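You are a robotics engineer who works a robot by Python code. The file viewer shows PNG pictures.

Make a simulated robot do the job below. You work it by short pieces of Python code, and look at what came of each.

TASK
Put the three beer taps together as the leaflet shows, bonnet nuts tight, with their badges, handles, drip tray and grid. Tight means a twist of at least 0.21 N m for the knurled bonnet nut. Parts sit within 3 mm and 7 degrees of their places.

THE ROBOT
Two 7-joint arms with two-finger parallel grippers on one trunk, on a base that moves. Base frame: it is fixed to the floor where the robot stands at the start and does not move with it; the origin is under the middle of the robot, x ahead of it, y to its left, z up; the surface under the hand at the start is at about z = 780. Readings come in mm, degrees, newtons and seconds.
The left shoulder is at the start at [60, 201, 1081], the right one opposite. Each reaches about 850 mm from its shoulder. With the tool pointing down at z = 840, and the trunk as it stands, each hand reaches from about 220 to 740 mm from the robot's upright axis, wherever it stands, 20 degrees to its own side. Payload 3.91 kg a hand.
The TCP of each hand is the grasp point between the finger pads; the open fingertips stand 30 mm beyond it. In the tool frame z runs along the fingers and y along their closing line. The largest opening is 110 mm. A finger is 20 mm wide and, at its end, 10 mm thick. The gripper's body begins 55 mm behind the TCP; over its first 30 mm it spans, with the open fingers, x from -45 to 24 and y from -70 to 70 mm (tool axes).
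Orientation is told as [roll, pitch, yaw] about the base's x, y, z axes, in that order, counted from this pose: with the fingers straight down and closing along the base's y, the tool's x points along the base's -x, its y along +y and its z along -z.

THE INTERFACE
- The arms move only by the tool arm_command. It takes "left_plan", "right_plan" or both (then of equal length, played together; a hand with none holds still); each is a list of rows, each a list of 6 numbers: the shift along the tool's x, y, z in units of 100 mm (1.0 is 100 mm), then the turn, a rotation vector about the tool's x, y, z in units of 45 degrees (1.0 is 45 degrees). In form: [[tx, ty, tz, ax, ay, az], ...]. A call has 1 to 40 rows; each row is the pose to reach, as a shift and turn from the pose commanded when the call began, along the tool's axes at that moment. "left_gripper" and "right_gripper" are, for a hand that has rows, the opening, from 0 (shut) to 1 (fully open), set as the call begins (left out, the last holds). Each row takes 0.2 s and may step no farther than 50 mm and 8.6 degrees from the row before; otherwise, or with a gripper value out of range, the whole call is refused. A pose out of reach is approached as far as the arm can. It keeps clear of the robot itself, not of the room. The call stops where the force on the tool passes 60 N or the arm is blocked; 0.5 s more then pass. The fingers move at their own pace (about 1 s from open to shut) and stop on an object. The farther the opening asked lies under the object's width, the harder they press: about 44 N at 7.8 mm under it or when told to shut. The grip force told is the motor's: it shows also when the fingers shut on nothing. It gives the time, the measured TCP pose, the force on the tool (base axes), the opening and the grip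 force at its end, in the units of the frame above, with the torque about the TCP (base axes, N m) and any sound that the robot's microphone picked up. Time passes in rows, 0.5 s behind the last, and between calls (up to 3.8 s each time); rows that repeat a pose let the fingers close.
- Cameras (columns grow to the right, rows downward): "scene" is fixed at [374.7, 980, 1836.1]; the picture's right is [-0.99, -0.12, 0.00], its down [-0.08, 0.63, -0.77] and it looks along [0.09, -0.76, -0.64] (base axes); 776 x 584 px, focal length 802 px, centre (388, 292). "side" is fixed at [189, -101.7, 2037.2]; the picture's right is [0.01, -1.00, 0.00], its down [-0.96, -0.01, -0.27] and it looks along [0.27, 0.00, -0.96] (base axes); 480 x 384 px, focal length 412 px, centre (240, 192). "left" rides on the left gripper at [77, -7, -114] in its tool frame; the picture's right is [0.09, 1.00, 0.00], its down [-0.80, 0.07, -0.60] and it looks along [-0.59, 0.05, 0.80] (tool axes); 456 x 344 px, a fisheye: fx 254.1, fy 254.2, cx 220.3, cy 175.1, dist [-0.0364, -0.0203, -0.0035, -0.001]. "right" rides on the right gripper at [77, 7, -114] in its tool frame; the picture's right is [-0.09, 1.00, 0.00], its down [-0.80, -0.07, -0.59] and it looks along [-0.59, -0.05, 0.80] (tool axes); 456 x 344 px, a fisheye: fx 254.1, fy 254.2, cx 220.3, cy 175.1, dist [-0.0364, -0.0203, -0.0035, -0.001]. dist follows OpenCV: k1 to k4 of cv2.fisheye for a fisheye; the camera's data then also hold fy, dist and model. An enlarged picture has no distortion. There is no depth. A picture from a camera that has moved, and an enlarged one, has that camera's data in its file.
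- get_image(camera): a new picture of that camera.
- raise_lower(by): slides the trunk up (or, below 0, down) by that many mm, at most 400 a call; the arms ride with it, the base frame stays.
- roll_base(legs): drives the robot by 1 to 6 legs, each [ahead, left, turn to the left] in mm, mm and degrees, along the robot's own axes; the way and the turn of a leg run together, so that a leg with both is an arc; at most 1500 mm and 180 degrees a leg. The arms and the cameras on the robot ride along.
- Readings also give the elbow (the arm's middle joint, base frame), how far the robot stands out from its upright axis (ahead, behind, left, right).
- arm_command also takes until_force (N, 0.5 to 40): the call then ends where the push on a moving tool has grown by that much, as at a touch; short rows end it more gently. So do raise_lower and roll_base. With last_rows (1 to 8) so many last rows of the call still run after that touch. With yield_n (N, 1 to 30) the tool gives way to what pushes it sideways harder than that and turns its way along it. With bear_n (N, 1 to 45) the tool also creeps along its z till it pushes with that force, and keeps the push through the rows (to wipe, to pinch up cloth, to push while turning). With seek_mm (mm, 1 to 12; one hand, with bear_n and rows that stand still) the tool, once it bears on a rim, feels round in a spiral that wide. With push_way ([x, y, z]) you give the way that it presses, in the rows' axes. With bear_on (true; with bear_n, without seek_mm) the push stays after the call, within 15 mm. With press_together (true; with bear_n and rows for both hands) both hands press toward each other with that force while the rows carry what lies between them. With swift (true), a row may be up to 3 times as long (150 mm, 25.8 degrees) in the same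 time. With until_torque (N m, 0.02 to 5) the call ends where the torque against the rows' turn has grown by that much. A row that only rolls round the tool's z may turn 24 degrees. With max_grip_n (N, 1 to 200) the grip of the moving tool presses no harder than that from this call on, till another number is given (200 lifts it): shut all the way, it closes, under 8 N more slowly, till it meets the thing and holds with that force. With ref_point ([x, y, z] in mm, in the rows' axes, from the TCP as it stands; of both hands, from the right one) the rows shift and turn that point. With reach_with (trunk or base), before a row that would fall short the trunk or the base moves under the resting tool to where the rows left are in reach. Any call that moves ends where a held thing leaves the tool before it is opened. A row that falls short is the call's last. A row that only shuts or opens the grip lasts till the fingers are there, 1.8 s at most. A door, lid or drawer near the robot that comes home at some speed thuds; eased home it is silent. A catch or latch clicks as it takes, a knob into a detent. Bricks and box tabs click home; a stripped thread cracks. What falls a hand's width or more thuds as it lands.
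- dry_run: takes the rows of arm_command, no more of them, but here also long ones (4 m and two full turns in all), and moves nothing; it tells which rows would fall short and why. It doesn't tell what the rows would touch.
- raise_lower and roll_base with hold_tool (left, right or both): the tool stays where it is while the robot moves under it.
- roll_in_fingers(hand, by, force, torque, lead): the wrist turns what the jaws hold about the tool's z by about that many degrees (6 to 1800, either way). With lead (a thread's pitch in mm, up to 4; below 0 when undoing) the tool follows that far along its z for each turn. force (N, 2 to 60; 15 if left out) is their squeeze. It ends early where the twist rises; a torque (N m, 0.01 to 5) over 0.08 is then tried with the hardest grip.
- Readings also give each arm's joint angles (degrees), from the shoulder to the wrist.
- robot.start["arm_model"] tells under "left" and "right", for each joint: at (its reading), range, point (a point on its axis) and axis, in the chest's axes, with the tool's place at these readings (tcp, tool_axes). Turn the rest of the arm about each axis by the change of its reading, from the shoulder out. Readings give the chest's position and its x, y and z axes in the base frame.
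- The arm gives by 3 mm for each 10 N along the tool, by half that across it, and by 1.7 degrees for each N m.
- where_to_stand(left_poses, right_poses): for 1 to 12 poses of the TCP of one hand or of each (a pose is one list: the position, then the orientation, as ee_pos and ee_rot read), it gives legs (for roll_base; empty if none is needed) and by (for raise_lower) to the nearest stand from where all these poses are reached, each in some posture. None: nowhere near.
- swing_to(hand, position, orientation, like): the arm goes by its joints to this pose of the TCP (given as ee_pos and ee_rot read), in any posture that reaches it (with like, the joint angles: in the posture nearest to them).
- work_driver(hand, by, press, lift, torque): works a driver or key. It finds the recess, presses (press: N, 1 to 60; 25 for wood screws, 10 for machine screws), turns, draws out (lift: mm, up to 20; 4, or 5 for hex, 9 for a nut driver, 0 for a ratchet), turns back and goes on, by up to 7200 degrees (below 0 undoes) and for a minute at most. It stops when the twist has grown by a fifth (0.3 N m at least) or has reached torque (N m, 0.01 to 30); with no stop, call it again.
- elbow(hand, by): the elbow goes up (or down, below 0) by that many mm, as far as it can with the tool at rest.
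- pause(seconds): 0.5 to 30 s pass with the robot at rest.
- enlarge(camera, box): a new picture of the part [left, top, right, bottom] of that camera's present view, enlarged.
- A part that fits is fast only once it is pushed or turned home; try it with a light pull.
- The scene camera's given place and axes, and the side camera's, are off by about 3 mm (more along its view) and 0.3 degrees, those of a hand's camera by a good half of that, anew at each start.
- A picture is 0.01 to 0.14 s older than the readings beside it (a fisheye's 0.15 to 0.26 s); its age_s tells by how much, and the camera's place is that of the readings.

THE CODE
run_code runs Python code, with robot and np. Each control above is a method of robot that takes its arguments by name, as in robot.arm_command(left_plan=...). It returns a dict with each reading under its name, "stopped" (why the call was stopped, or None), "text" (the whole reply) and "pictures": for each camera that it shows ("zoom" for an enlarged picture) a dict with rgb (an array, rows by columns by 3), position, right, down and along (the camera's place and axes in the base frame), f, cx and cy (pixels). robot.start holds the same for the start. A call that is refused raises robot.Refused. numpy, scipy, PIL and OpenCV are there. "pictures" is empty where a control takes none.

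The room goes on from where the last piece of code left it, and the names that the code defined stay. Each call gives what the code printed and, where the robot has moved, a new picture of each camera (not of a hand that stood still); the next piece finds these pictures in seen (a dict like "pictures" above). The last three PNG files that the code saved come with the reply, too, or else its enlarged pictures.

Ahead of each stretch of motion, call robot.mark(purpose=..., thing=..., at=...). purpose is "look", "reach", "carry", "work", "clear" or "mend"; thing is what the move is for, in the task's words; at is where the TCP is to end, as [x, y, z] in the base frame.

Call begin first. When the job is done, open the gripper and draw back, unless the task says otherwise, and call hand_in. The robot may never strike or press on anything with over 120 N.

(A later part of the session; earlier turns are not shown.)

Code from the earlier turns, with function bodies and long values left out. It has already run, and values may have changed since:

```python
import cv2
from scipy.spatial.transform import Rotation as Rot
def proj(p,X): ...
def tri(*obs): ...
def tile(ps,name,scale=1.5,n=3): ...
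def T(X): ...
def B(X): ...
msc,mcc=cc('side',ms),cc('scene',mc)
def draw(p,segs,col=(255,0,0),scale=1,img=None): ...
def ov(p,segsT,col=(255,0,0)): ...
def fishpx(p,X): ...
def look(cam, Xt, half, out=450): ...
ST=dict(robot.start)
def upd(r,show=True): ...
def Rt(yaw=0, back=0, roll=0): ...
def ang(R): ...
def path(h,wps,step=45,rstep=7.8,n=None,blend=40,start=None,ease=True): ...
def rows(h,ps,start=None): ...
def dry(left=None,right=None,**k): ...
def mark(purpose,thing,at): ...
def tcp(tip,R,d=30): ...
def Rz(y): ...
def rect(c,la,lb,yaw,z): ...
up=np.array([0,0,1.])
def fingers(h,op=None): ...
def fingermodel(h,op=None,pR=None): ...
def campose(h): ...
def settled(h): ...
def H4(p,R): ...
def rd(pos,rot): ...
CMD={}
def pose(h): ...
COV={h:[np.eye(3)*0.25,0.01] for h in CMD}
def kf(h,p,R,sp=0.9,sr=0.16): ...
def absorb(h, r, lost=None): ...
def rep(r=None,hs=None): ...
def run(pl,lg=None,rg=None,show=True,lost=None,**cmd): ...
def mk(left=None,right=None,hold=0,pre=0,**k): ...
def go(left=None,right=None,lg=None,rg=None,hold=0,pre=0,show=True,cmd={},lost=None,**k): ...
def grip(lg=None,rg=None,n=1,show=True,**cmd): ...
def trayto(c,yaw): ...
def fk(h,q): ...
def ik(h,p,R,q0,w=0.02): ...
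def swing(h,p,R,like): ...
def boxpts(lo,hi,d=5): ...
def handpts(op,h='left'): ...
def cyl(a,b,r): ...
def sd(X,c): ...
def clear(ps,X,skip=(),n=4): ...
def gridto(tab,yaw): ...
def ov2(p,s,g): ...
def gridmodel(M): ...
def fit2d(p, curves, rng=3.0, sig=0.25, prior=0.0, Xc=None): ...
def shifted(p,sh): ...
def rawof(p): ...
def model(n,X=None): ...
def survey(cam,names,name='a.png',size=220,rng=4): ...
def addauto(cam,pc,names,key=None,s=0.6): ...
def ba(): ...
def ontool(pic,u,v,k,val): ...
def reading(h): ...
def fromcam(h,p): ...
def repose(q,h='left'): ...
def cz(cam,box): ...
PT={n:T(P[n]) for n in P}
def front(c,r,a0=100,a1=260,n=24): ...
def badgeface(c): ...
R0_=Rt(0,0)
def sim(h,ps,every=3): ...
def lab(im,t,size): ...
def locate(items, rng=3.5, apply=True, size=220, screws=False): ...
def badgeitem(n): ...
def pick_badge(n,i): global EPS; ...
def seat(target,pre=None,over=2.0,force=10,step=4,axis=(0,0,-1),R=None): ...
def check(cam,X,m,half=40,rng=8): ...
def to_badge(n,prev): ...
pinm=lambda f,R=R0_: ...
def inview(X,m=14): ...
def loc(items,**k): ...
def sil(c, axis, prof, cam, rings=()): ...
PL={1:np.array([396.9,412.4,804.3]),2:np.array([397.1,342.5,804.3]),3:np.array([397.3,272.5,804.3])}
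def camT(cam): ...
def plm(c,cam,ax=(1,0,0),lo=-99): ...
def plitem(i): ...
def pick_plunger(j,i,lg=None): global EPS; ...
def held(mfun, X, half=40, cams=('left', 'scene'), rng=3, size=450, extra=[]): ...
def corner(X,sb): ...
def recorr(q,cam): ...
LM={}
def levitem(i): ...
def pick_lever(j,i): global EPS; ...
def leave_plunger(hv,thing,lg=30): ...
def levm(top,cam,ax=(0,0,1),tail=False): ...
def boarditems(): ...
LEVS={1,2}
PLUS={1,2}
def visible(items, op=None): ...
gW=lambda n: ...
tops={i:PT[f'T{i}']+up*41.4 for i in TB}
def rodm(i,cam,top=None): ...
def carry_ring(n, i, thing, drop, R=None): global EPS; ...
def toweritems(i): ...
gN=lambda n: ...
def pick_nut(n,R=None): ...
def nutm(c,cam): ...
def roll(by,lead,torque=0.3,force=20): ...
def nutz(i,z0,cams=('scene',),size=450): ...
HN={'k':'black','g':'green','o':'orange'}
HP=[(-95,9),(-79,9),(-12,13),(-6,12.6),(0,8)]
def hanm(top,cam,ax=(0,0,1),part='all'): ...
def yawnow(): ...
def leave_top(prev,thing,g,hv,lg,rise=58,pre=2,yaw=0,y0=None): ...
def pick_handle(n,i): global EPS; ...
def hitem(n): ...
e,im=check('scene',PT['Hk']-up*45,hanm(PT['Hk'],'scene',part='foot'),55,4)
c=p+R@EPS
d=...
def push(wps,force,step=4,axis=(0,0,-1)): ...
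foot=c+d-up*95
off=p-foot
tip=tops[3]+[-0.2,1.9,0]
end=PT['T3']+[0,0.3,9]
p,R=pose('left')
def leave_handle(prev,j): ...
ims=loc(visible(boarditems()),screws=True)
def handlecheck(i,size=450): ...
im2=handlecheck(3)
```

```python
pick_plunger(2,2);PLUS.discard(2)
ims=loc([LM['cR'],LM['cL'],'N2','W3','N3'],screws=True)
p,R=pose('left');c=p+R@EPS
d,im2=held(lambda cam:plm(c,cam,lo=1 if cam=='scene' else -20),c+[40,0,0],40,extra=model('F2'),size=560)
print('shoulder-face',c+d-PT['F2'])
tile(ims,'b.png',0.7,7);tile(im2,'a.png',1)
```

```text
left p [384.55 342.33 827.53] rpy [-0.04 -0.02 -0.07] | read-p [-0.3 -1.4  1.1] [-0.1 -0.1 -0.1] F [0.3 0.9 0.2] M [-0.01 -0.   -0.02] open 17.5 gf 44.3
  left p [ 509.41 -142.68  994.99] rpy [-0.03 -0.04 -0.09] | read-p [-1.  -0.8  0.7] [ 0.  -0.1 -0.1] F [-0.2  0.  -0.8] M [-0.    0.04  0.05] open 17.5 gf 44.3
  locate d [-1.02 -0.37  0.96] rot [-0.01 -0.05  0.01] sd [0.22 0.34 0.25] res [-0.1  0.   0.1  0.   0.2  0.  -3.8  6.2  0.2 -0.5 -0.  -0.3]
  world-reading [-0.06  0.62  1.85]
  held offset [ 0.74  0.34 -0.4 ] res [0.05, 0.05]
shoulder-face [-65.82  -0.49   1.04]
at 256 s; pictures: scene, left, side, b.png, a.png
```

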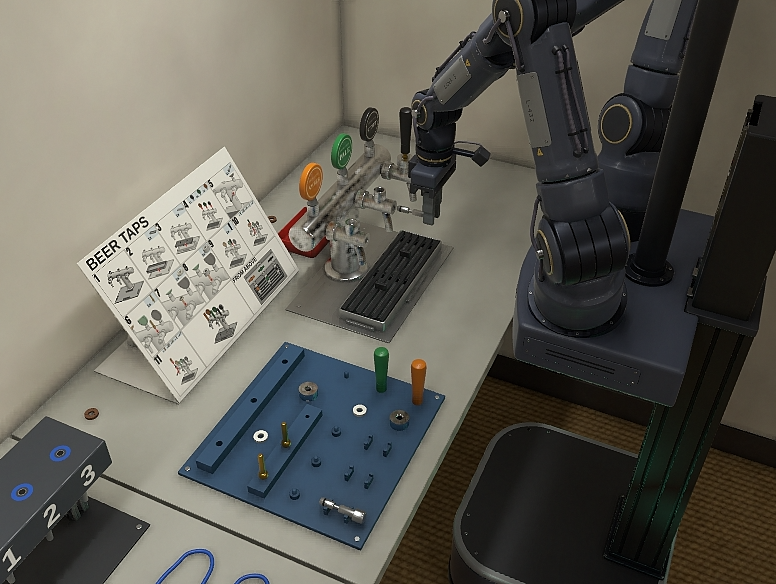

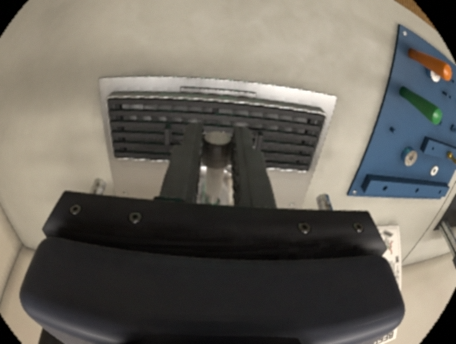

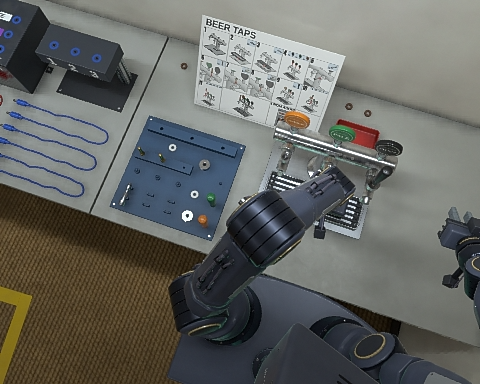

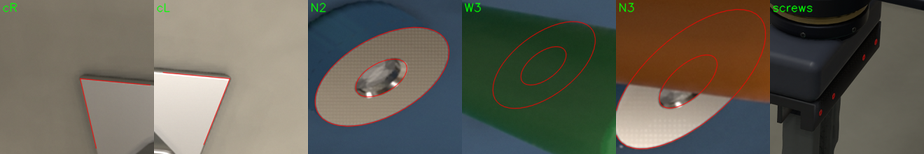

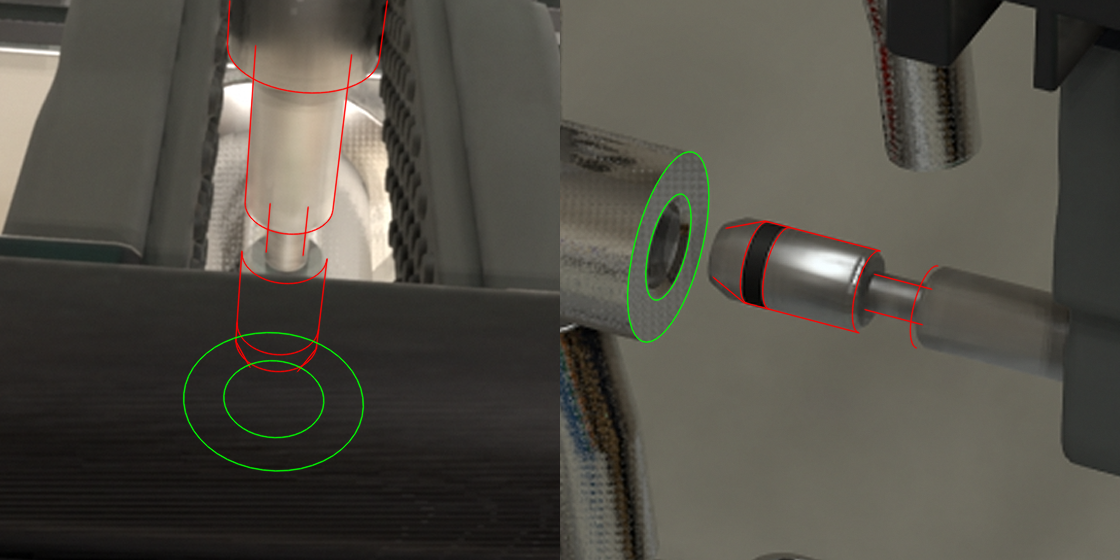

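```python
def plunger_in(i):
    tg=p+(PT[f'F{i}']-(c+d))+[0,0,-0.1]
    mark('carry','plunger',tg)
    r=seat(tg,pre=4,over=1.7,force=12,step=5,axis=(1,0,0))
    im=lab(look('left',PT[f'F{i}'],30,400)['rgb'],'plunger',400)
    assert abs(reading('left')[0][0]-tg[0])<3
    return im
im0=plunger_in(2)
e,im=check('scene',PT['L2']-up*28,levm(PT['L2'],'scene'),45,4);assert np.linalg.norm(e)<2
leave_plunger(PT['L2']+up*42,'lever')
ims=loc(visible(boarditems()),screws=True)
e,im=check('left',PT['L2']-up*28,levm(PT['L2'],'left'),40,4);assert np.linalg.norm(e)<1.5
im1=ov(look('side',PT['F2'],35,400),plm(PT['F2'],'side')[:4])
pick_lever(2,2);LEVS.discard(2)
ims+=loc(visible(['T2','T1','F1',LM['cR'],LM['cL']]),screws=True)
p,R=pose('left');c=p+R@EPS
d,im2=held(lambda cam:levm(c,cam)[-1:],c-up*60,28,extra=model('T2'),size=450)
print('ball-neck',c+d-up*49-PT['T2'])
tile(ims,'b.png',0.6,13);tile(im2+[im0,im1],'a.png',1,4)
```

```text
reading short of target by -0.7 no stop []
  left p [ 575.89 -142.55  994.8 ] rpy [-0.04 -0.09 -0.08] | read-p [-1.   0.2 -0.6] [ 0.1  0.1 -0.1] F [-4.   0.6  0.2] M [0.02 0.05 0.01] open 17.5 gf 43.6
  check scene [-0.15 -0.95]
  left p [557.36 342.51 901.82] rpy [ 0.   -0.02  0.01] | read-p [ 1.   0.1 -0.3] [ 0.  -0.1  0. ] F [-0.5 -0.3 -0.5] M [0.   0.   0.01] open 30.7 gf 0.2
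  locate d [ 0.46  0.63 -1.33] rot [ 0.2  -0.11  0.11] sd [0.2  0.26 0.3 ] res [-0.   0.1  0.1  0.3  0.2  0.  -0.3 -0.2  0.3 -0.3 -0.2  0.6]
  world-reading [-0.52  0.79  0.59]
  check left [-0.33  0.34]
  left p [556.84 342.52 866.24] rpy [0.   0.   0.02] | read-p [0.1 0.2 1.1] [0. 0. 0.] F [-0.9  0.4  0.4] M [0.05 0.04 0.01] open 7.3 gf 43.9
  left p [ 616.91 -141.5  1087.34] rpy [0.   0.   0.03] | read-p [-0.9  1.2  1.9] [0. 0. 0.] F [0.8 1.  0.3] M [-0.02  0.02  0.02] open 7.3 gf 43.6
  locate d [-0.28 -0.87  0.93] rot [ 0.16  0.1  -0.06] sd [0.21 0.22 0.31] res [-0.2 -0.2  0.1  0.2 -0.2  0.1  0.1 -0.1 -0.  -0.1]
  world-reading [ 0.61 -1.87  0.57]
  held offset [ 0.62 -0.05  0.13] res [0.13, 0.11]
ball-neck [-0.26 -0.15 29.86]
at 271 s; pictures: scene, left, side, b.png, a.png
```

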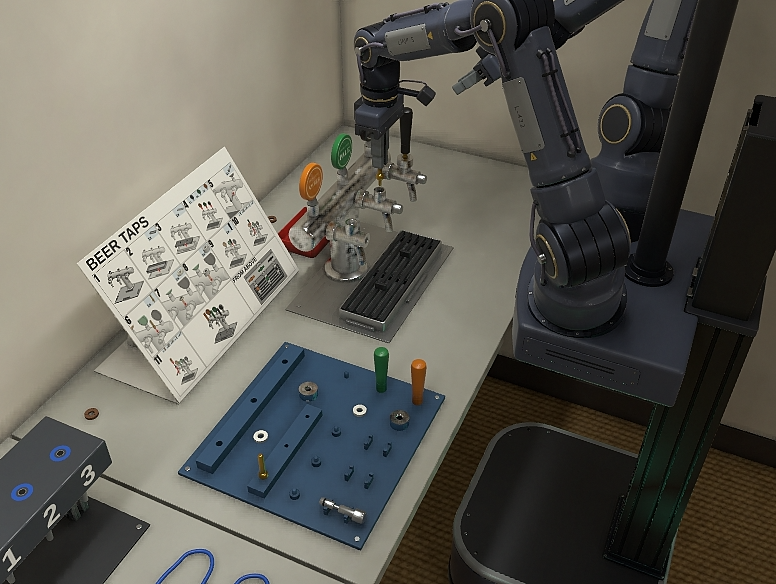

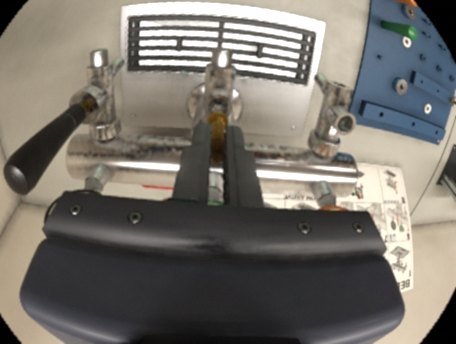

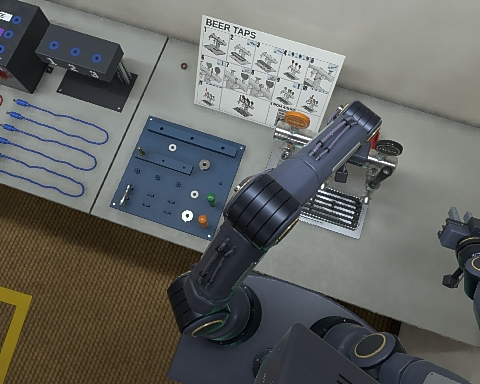

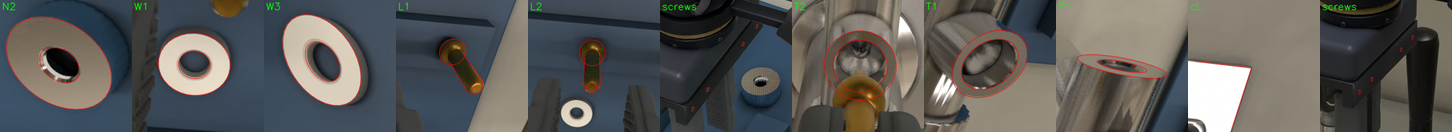

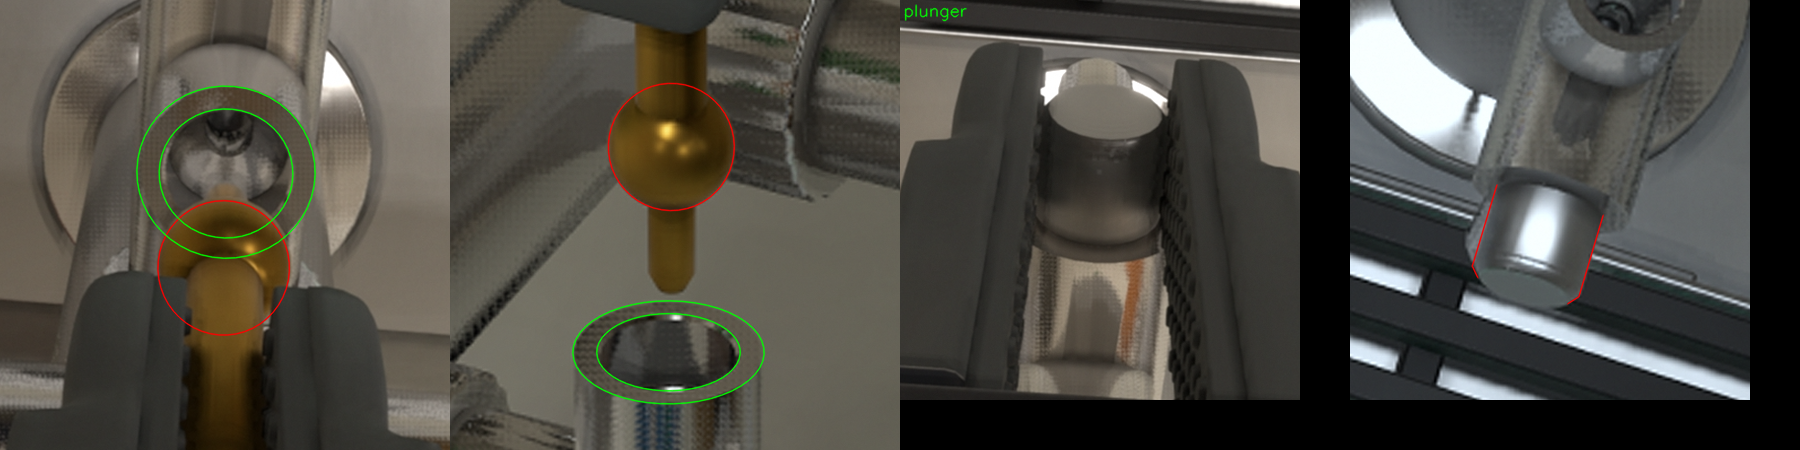

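```python
def lever_in(i):
    ball=c+d-up*49;tg=p+(PT[f'T{i}']-up*7.6-ball)
    mark('carry','lever',tg)
    r=seat(tg,pre=5,over=3.5,force=6,step=4.5)
    im=lab(look('scene',PT[f'T{i}']+up*8,28,400)['rgb'],'lever',400)
    assert abs(reading('left')[0][2]-tg[2])<2.6
    return im
def fetch_washer(n,i):
    e,im=check('scene',PT[n],model(n),30);print(e)
    leave_top('lever','washer',gW(n),gW(n)+up*28,40,rise=48)
    ims=loc(visible(boarditems()),screws=True)
    e,im=check('left',PT[n],model(n),30);assert np.linalg.norm(e)<1.5
    g=gW(n);seat(g,pre=10,over=2.5,force=3,step=4.5)
    p,R=pose('left');run({'left':[(p+up*0.3,R)]*5},lg=18.5);assert 20<ST['left_opening']<25
    carry_ring(n,i,'washer',4.4)
    return ims
def nuti(i): X=PT[f'T{i}']+up*8.6;return (f'nut{i}',X,model('N',X)[:1],24)
im0=lever_in(2)
ims=fetch_washer('W1',2)
ims+=loc(visible(['T1','F1',nuti(3),LM['cR'],LM['cL'],'N2']),screws=True)
p,R=pose('left');c=p+R@EPS
d,im2=held(lambda cam:model('W',c),c-up*8,26,extra=rodm(2,'scene')+model('T2'),size=500)
print('washer-top',c+d-tops[2])
tile(ims,'b.png',0.6,13);tile(im2+[im0],'a.png',1,4)
```

```text
reading short of target by 0.2 stopped []
  left p [ 617.06 -142.16 1051.  ] rpy [ 0.15  0.05 -0.01] | read-p [0.7 0.3 0. ] [-0.  -0.2  0.1] F [0.6 0.4 0.5] M [ 0.03 -0.04  0.03] open 7.3 gf 43.6
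  check scene [0.1  0.09]
[0.1  0.09]
  left p [612.76 334.47 846.17] rpy [-0.11 -0.08 -0.01] | read-p [ 0.7 -0.5 -1.4] [-0.3 -0.2 -0. ] F [-0.3 -0.3  0.1] M [ 0.01 -0.01 -0.03] open 40.5 gf 0.1
  locate d [ 0.21 -0.04 -2.24] rot [ 0.04 -0.02  0.12] sd [0.12 0.15 0.2 ] res [ 0.1  0.   0.1  0.1 -0.1 -0.2  0.   0.2]
  world-reading [-0.47  0.64  0.62]
  check left [-0.16 -0.18]
  reading short of target by 0.8 stopped []
  left p [612.22 334.65 820.96] rpy [-0.16 -0.13  0.06] | read-p [-0.4 -0.9  0. ] [-0.2 -0.1 -0.1] F [-1.1 -0.8 -0.3] M [-0.    0.01  0.05] open 40.5 gf 0.0
  left p [612.45 334.49 820.66] rpy [-0.21 -0.15  0.04] | read-p [ 1.3 -0.8 -0.6] [-0.2 -0.1 -0.1] F [ 0.  -0.1  0.7] M [-0.03  0.    0.  ] open 21.3 gf 12.9
  left p [ 617.44 -141.93 1081.01] rpy [-0.03  0.   -0.01] | read-p [-0.4  0.5  0.2] [-0.1  0.  -0. ] F [-0.1 -0.8  0.2] M [ 0.03 -0.01  0.02] open 21.3 gf 13.3
  locate d [ 0.39 -1.5   0.26] rot [-0.03  0.12  0.01] sd [0.16 0.17 0.24] res [ 0.  -0.1 -0.  -0.  -0.2  0.2  0.1 -0.2  0.   0.2  0.1 -1. ]
  world-reading [ 0.8  -1.8   1.57]
  held offset [-0.38 -0.   -0.32] res [0.02, 0.04]
washer-top [-0.36 -1.22  9.5 ]
at 286 s; pictures: scene, left, side, b.png, a.png
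```

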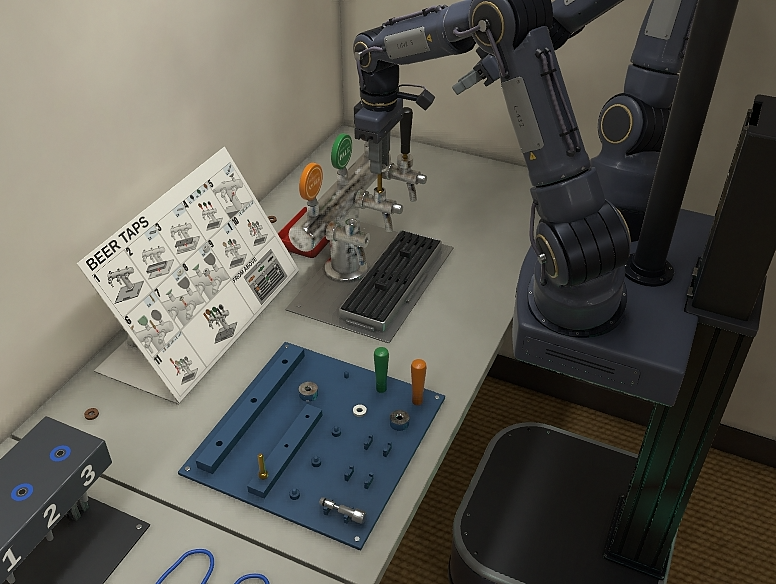

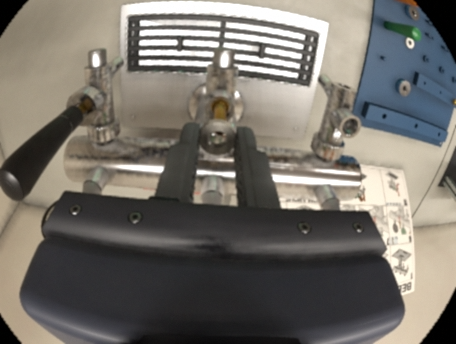

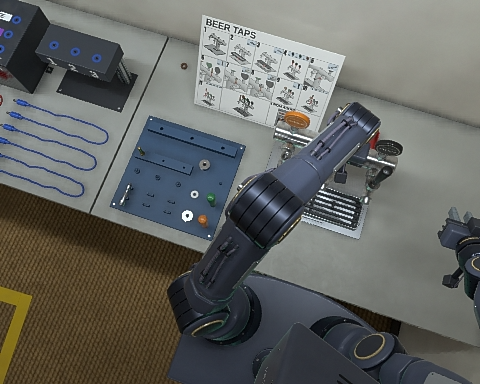

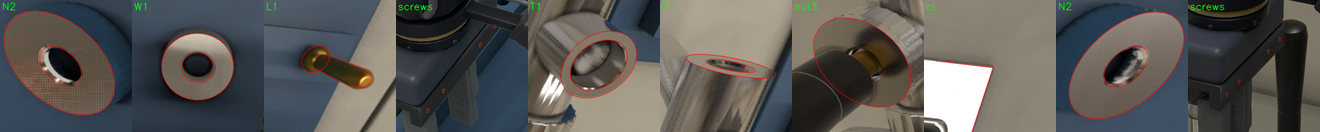

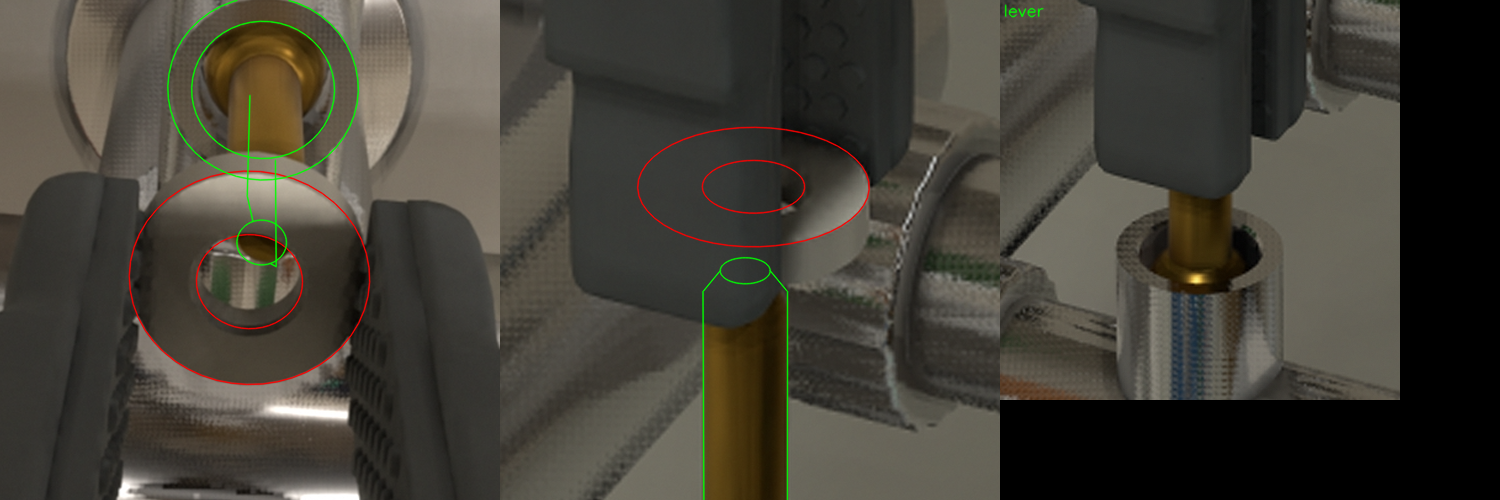

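```python
def washer_in(i,adj):
    tg=p+(PT[f'T{i}']+up*4.4-(c+d))+adj
    mark('carry','washer',tg)
    r=seat(tg,pre=2.5,over=2,force=4,step=4.5)
    im=lab(look('scene',PT[f'T{i}']+up*8,28,400)['rgb'],'washer',400)
    assert abs(reading('left')[0][2]-tg[2])<2.6
    return im
im0=washer_in(2,[0,0.3,0])
e,im=check('scene',PT['N2'],model('N2'),30);assert np.linalg.norm(e)<1.5
leave_top('washer','bonnet nut',gN('N2'),gN('N2')+up*34,48,rise=58)
ims=loc(visible(boarditems()),screws=True)
imw=look('side',PT['T2']+up*15,32,400)
e,im=check('left',PT['N2'],model('N2'),30);assert np.linalg.norm(e)<1.5
pick_nut('N2')
carry_ring('N2',2,'bonnet nut',15.7)
ims+=loc(visible(['T1','F1',nuti(3),LM['cR'],LM['cL']]),screws=True)
p,R=pose('left');c=p+R@EPS
d,im2=held(lambda cam:model('N',c),c-up*14,30,extra=rodm(2,'scene')+model('W',PT['T2']+up*4.4),size=500)
print('nut-top',c+d-tops[2],'tcp-axis',p-tops[2])
tile(ims,'b.png',0.6,13);tile(im2+[im0,imw],'a.png',0.9,4)
```

```text
reading short of target by -0.2 stopped []
  left p [ 618.13 -141.74 1034.57] rpy [-0.07  0.09 -0.01] | read-p [-0.5  1.5  0. ] [-0.1 -0.2 -0. ] F [ 2.8 -1.5 -0.9] M [-0.07 -0.07  0.01] open 21.3 gf 13.3
  check scene [0.13 0.1 ]
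  left p [588.63 215.35 855.79] rpy [-0.04 -0.02 -0.01] | read-p [ 1.2  1.  -0.3] [-0.2 -0.1 -0. ] F [0.8 0.2 0.4] M [-0.    0.01  0.01] open 48.4 gf 0.1
  locate d [-0.73  1.66  0.45] rot [0.01 0.03 0.  ] sd [0.31 0.25 0.53] res [ 0.1 -0.1  0.1  0.1]
  world-reading [-1.97  0.7   2.24]
  check left [-0.06  0.21]
  left p [588.21 214.64 821.95] rpy [-0.08 -0.02  0.02] | read-p [-0.3 -1.3 -1.7] [-0.1  0.   0. ] F [-1.3 -0.6  0.5] M [-0.02 -0.03 -0.03] open 31.7 gf 44.1
  left p [ 617.1  -142.52 1082.28] rpy [-0.04  0.   -0.01] | read-p [-1.4 -0.7  0. ] [-0.2  0.  -0. ] F [ 0.2  0.2 -1.3] M [-0.02 -0.01  0.01] open 31.7 gf 43.7
  locate d [-1.71 -1.71 -0.3 ] rot [-0.02  0.17  0.05] sd [0.16 0.22 0.2 ] res [-0.  -0.1 -0.1 -0.1 -0.1  0.   0.1 -0.   0.2 -0. ]
  world-reading [-0.4  -0.92  1.18]
  held offset [ 0.53 -0.02  0.43] res [0.03, 0.05]
nut-top [-1.86 -2.02 20.91] tcp-axis [-2.15 -1.98 37.28]
at 300 s; pictures: scene, left, side, b.png, a.png
```

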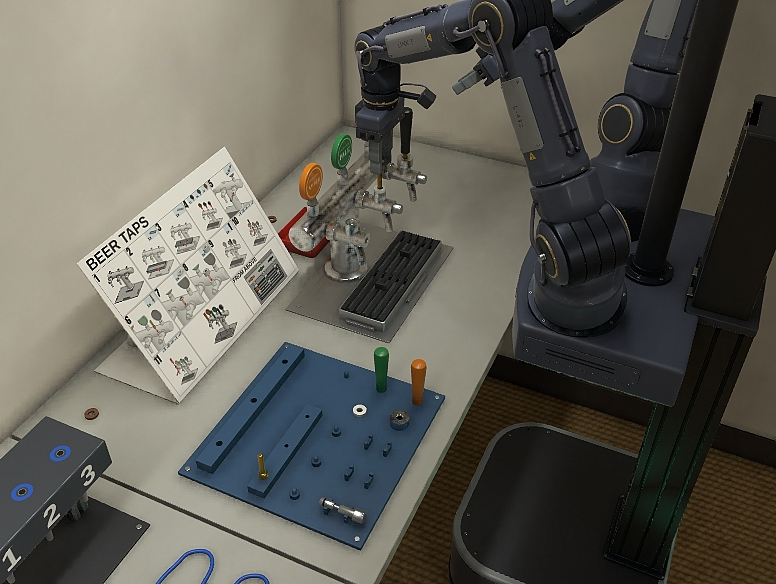

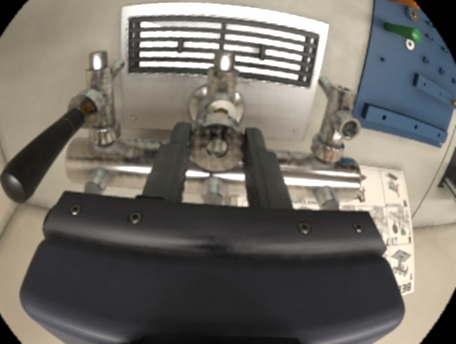

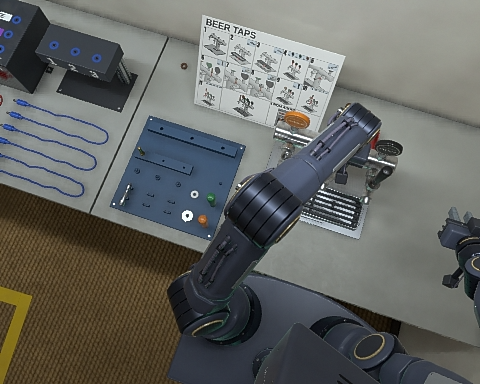

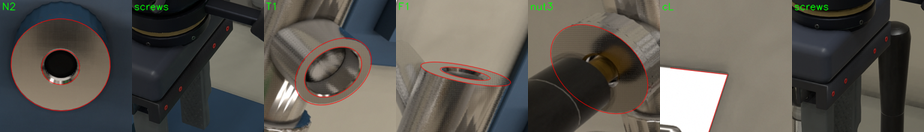

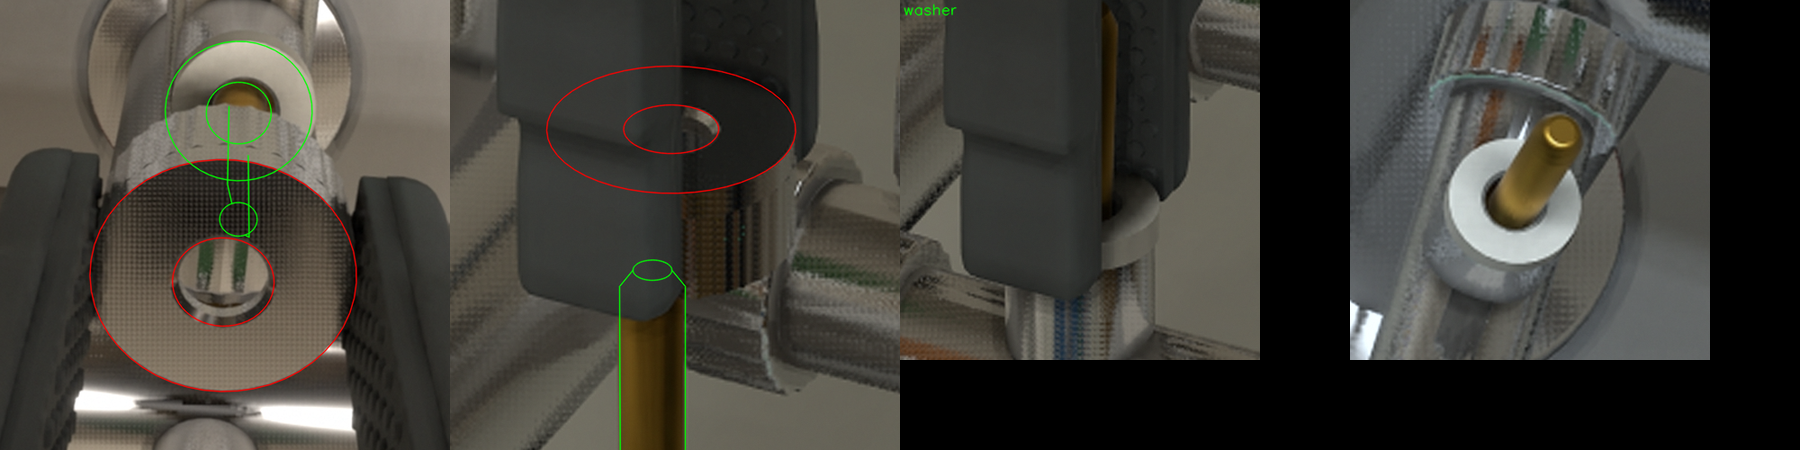

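```python
def nut_on(i,adj):
    tg=p+(PT[f'T{i}']+up*13.5-(c+d))+adj
    mark('carry','bonnet nut',tg)
    r=seat(tg,pre=3,over=4,force=5,step=4.5)
    ims=nutz(i,1016.8,size=400)
    assert abs(reading('left')[0][2]-tg[2])<2.6 and np.linalg.norm(ST['left_contact_force'][:2])<7
    mark('work','bonnet nut',tg-up*5)
    r=roll(1440,1.5)
    return ims+nutz(i,1012,('scene','left'),size=400)
tile(nut_on(2,[-0.1,0.1,0]),'a.png',1)
```

```text
reading short of target by 2.7 stopped []
  left p [ 617.32 -142.01 1035.89] rpy [-0.09  0.16  0.02] | read-p [0.8 0.4 0. ] [-0.1 -0.1 -0.1] F [ 0.1  0.1 -0.4] M [-0.03  0.01 -0.01] open 31.7 gf 43.7
   scene nut top z 1019.0 side 0.9
Traceback (most recent call last):
  File "code73", line 11, in <module>
    tile(nut_on(2,[-0.1,0.1,0]),'a.png',1)
         ~~~~~~^^^^^^^^^^^^^^^^
  File "code73", line 7, in nut_on
    assert abs(reading('left')[0][2]-tg[2])<2.6 and np.linalg.norm(ST['left_contact_force'][:2])<7
           ^^^^^^^^^^^^^^^^^^^^^^^^^^^^^^^^^^^^^^^^^^^^^^^^^^^^^^^^^^^^^^^^^^^^^^^^^^^^^^^^^^^^^^^
AssertionError
at 303 s; pictures: scene, left, side, 844_zoom.png
```

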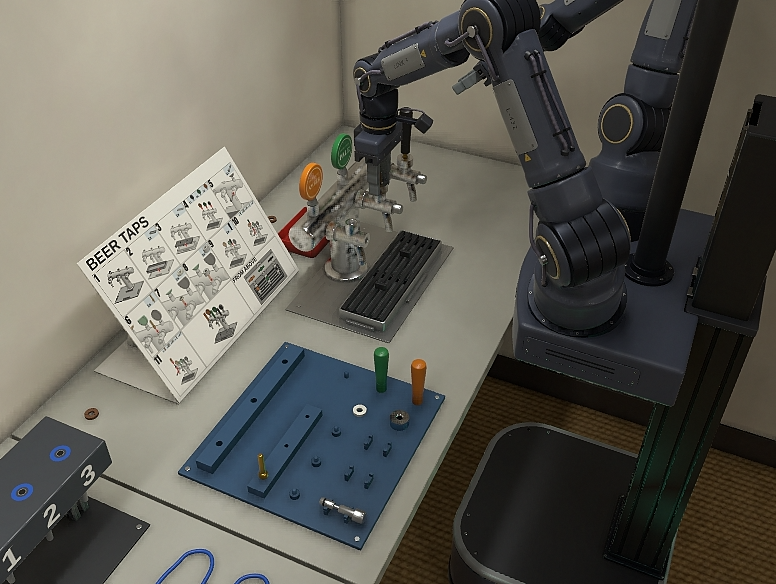

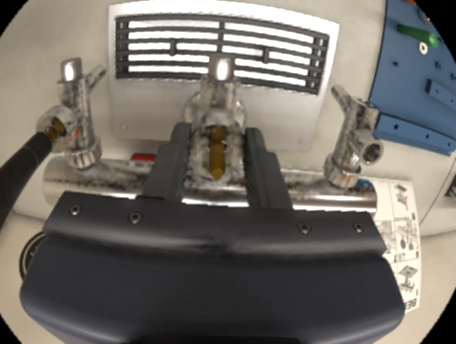

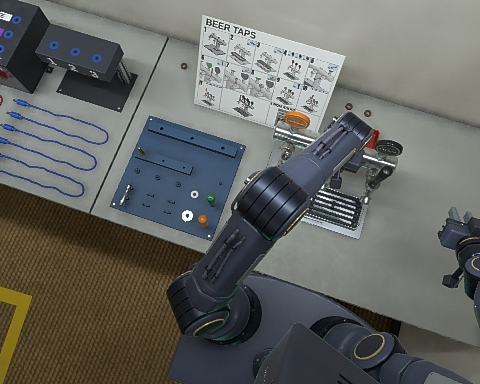

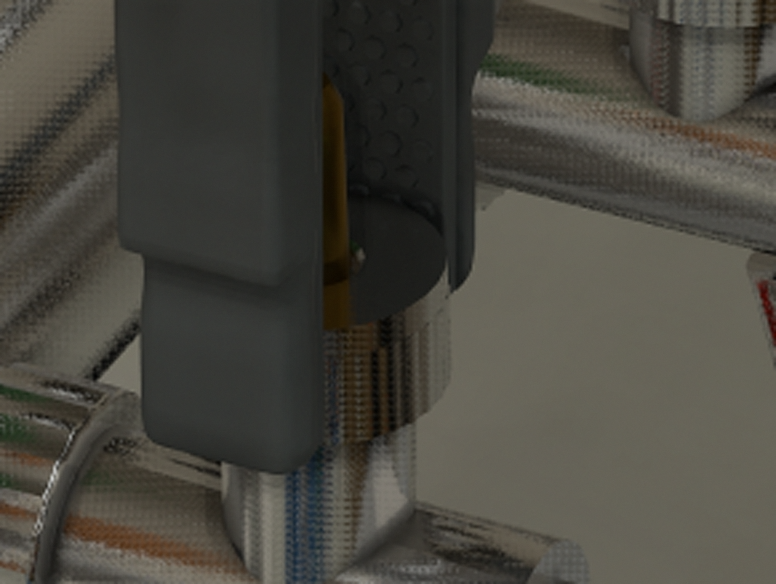

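```python
ims=loc(visible(['T1','F1',nuti(3),LM['cR'],LM['cL']]),screws=True)
p,R=pose('left');c=p+R@EPS+[0.5,0,0.4]
def neckm(i,cam): return sil(PT[f'T{i}'],up,[(-18,12),(0,12)],camT(cam))
d,im2=held(lambda cam:nutm(c,cam),c-up*12,26,extra=neckm(2,'scene')+[x for x in model('F2')],size=600)
print('nut-neck',c+d-PT['T2'],'tcp',p-PT['T2'])
tile(ims,'b.png',0.6,13);tile(im2,'a.png',1,4)
```

```text
locate d [ 1.14  0.6  -0.7 ] rot [0.06 0.01 0.05] sd [0.13 0.19 0.16] res [-0.   0.  -0.1  0.   0.1  0.1  0.  -0.  -0.3  0. ]
  world-reading [0.26 0.26 0.78]
  held offset [-0.33 -0.16  0.41] res [0.16, 0.16]
nut-neck [ 0.85  0.66 15.89] tcp [ 0.92  0.83 31.88]
at 303 s; pictures: b.png, a.png
```

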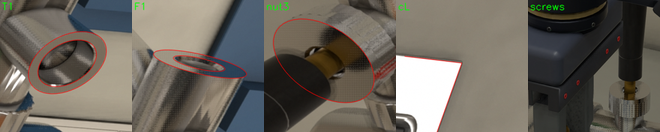

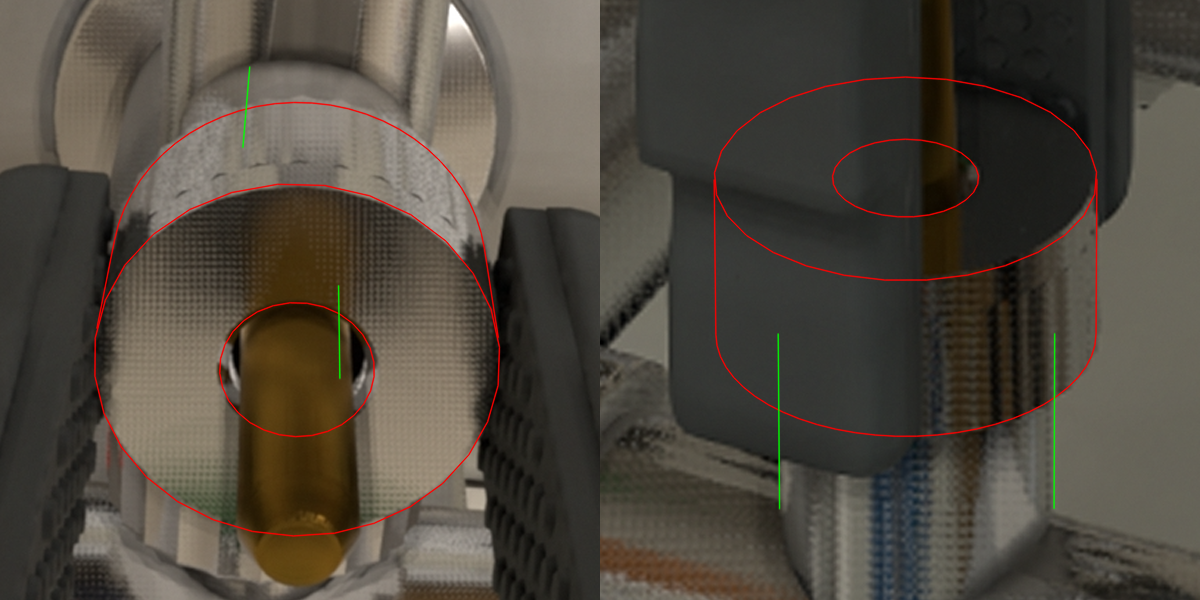

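```python
tg=p+(PT['T2']+up*13.5-(c+d))
mark('carry','bonnet nut',tg)
r=seat(tg,pre=0.01,over=3.5,force=5,step=1.5)
ims=nutz(2,1016.8,('scene','left'),size=450);tile(ims,'a.png',1)
```

```text
reading short of target by -1.0 stopped []
  left p [ 617.62 -141.85 1031.76] rpy [-0.07  0.13  0.06] | read-p [0.1 1.1 0. ] [-0.1 -0.1 -0. ] F [ 1.7  0.6 -1.1] M [ 0.03 -0.02  0.01] open 31.7 gf 44.6
   scene nut top z 1016.3 side -0.1
   left nut top z 1015.9 side 0.3
at 305 s; pictures: scene, side, a.png
```

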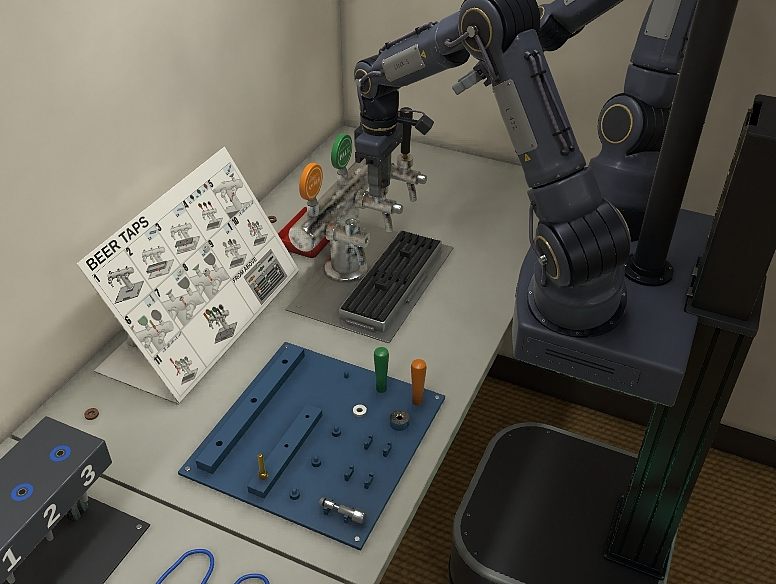

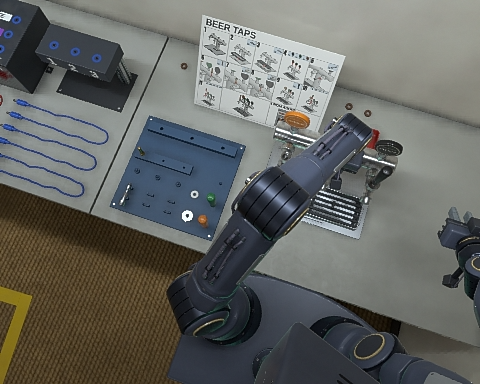

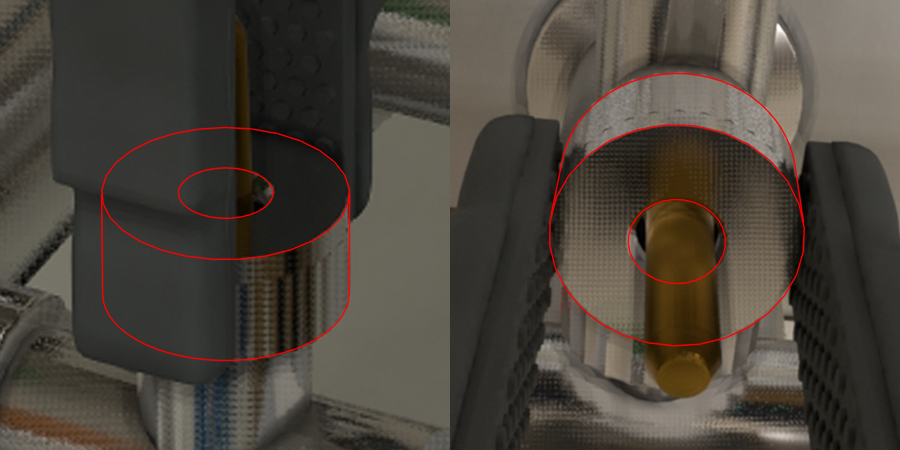

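```python
mark('work','bonnet nut',pose('left')[0]-up*4.5)
r=roll(1440,1.5)
tile(nutz(2,1012,('scene','left'),size=450),'a.png',1)
```

```text
left p [ 617.52 -141.7  1029.86] rpy [ -0.6    0.5  149.25] | read-p [-0.  0. -0.] [-0. -0.  0.] F [ 0.5  0.5 -0.3] M [ 0.02 -0.02  0.  ] open 49.2 gf 0.1
  stopped: None ['fingers rolled: 1110.0', 'strokes: 7']
[-7.5, 50.3, 31.1, 86.5, -45.5, 67.3, -154.9] 368.4
   scene nut top z 1011.8 side -0.1
   left nut top z 1011.8 side -0.5
at 368 s; pictures: scene, left, side, a.png
```

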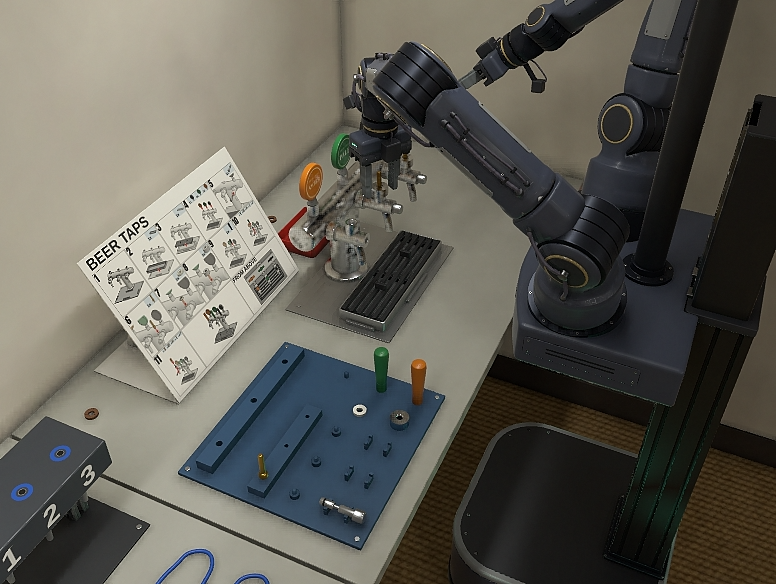

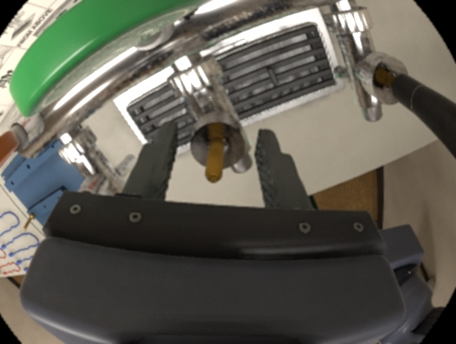

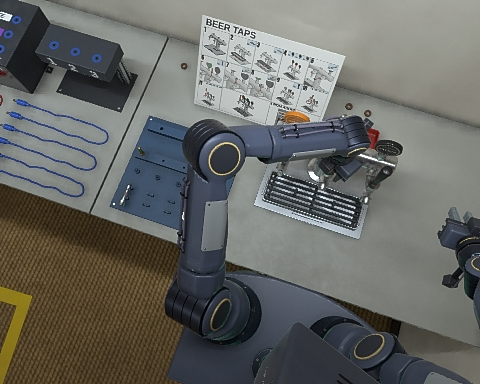

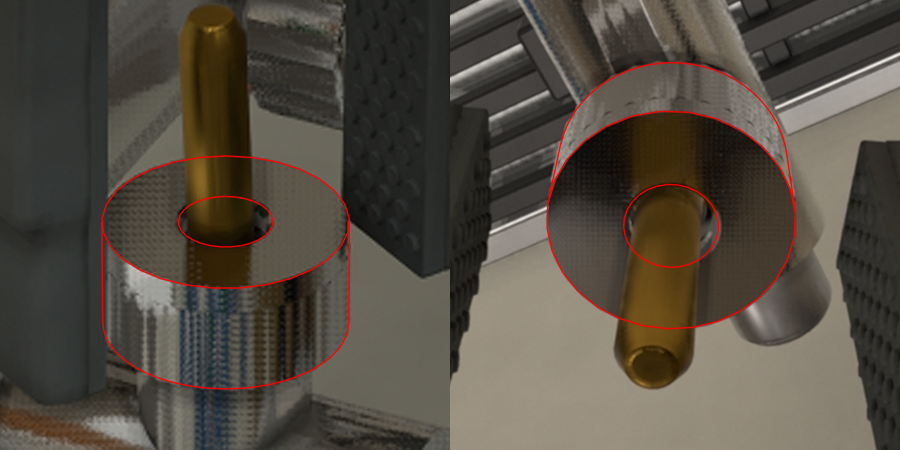

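```python
mark('work','bonnet nut',pose('left')[0])
r=roll(300,1.5)
tile(nutz(2,1012,('scene','left'),size=450),'a.png',1)
```

```text
left p [ 616.95 -140.94 1031.86] rpy [-0.1  -1.   19.25] | read-p [-0.  0.  0.] [ 0.  0. -0.] F [-0.5 -0.5 -0.4] M [-0.01  0.02 -0.02] open 50.1 gf 0.0
  stopped: None ['fingers rolled: 300.0', 'strokes: 4']
[-39.5, 47.3, -18.5, 86.6, -6.2, 55.7, 48.6] 411.2
   scene nut top z 1011.8 side 0.0
   left nut top z 1014.8 side 0.9
at 411 s; pictures: scene, left, side, a.png
```

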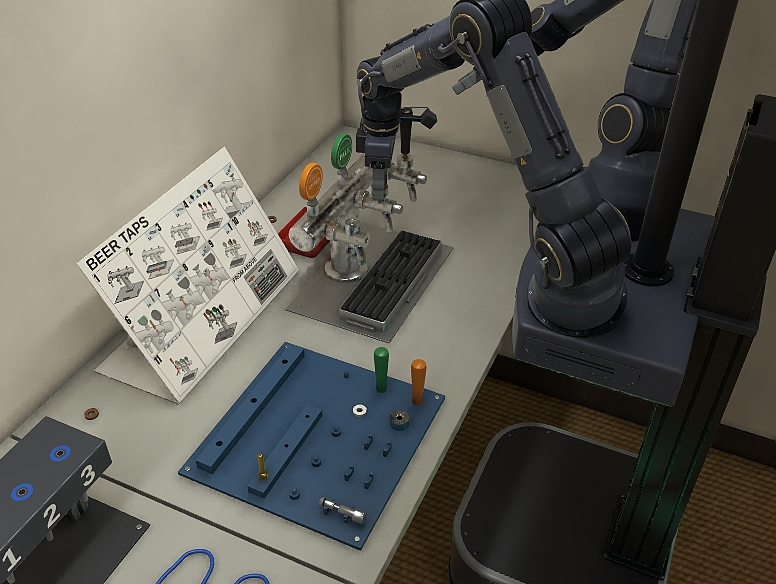

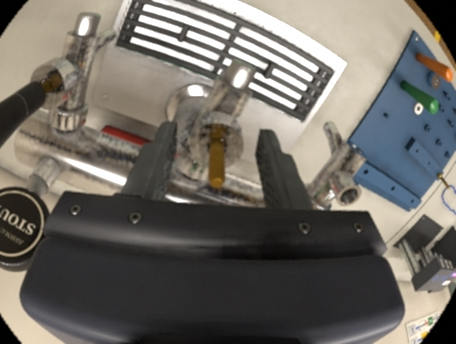

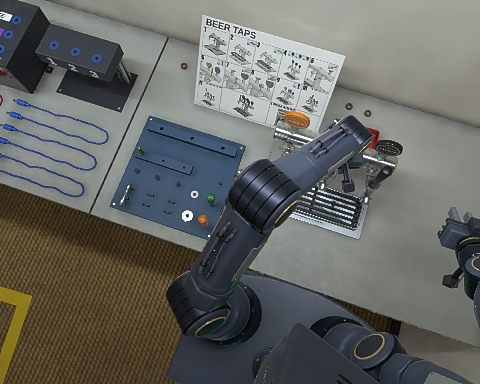

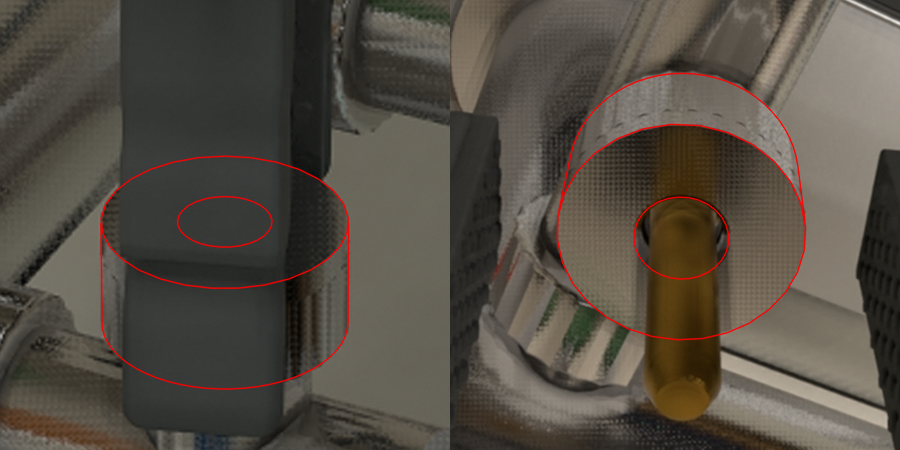

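```python
print(r['text'])
ims=loc(visible([nuti(2),'T1',nuti(3),LM['cR'],LM['cL'],'W3']),screws=False)
p,R=pose('left');print(p,ang(R))
y0=yawnow();ctr=np.array([*PT['T2'][:2],1029.5])
mark('work','bonnet nut',ctr)
ps=path('left',[(ctr,Rt(y0,0))],n=2,ease=False)
r=run({'left':ps+[ps[-1]]*4},lg=0)
def twist(deg,tq,stepdeg=2):
    p,R=pose('left');n=int(np.ceil(abs(deg)/stepdeg))
    ps=[(p,R@Rot.from_euler('z',deg*(k+1)/n,degrees=True).as_matrix()) for k in range(n)]
    r=upd(robot.arm_command(left_plan=rows('left',ps),until_torque=tq),False)
    CMD['left']=ps[-1]
    if r['stopped']:
        yr=ang(reading('left')[1])[2];k=int(np.argmin([abs((ang(x[1])[2]-yr+180)%360-180) for x in ps]));CMD['left']=ps[k];COV['left'][1]+=0.5
    absorb('left',r);rep(r,['left']);return r
r=twist(30,0.28)
```

```text
time_s: 411.2
left_ee_pos: [542.4, -326.2, 1030.4]
left_ee_rot: [-0.1, -1.0, 1.1]
left_contact_force: [-0.6, -0.3, -0.4]
left_mean force: [0.44, -0.54, 0.21]
left_wrist_torque: [0.0, 0.02, -0.02]
left_opening: 50.1
left_grasp_force: 0.0
left_joint angles: [-39.5, 47.3, -18.5, 86.6, -6.2, 55.7, 48.6]
left_elbow: [359.3, -132.9, 1408.5]
right_ee_pos: [390.7, -603.0, 1110.7]
right_ee_rot: [-0.2, -47.9, -18.0]
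right_contact_force: [0.0, 0.5, 0.3]
right_mean force: [0.5, 0.02, -0.06]
right_wrist_torque: [-0.04, 0.0, -0.01]
right_opening: 24.0
right_grasp_force: 0.0
right_joint angles: [31.8, -3.4, 16.0, 133.1, 37.3, -1.0, -61.9]
right_elbow: [23.2, -487.9, 1461.0]
trunk travel left (down, up): [-582.0, 8.0]
robot x, y, heading: [81.8, -180.8, -17.8]
stands out: [536.0, 287.0, 298.0, 376.0]
chest position: [81.7, -184.2, 1139.0]
chest axes: [[0.9509, -0.3094, -0.0015], [0.3094, 0.9509, 0.0008], [0.0012, -0.0013, 1.0]]
fingers rolled: 300.0
strokes: 4
  locate d [-0.66 -1.05 -0.93] rot [-0.01  0.23 -0.02] sd [0.26 0.25 0.29] res [-0.2 -0.2 -0.   0.1  0.6  0.  -0.1 -0.1]
  world-reading [-0.73 -0.98  0.53]
[ 616.3  -141.99 1030.93] [-0.03 -0.78 19.23]
  left p [ 617.62 -142.35 1029.32] rpy [-0.02 -0.08 19.23] | read-p [-0.1 -0.1 -1.5] [ 0.  -0.3  0. ] F [ 1.7 -0.5  0.1] M [ 0.05 -0.07  0.  ] open 31.8 gf 43.8
  left p [ 617.65 -142.42 1029.2 ] rpy [-0.   -0.19 18.39] | read-p [-0.6 -0.2 -1.4] [ 0.  -0.   0.1] F [ 0.6 -0.2  0. ] M [ 0.04 -0.04 -0.19] open 31.8 gf 44.7
  stopped: stopped in row 2 (left hand): the torque grew by the amount asked; the commanded pose is now the measured one ['stopped in row 2 (left hand): the torque grew by the amount asked; the commanded pose is now the measured one']
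at 413 s; pictures: scene, left, side, 881_zoom.png, 883_zoom.png, 885_zoom.png
```

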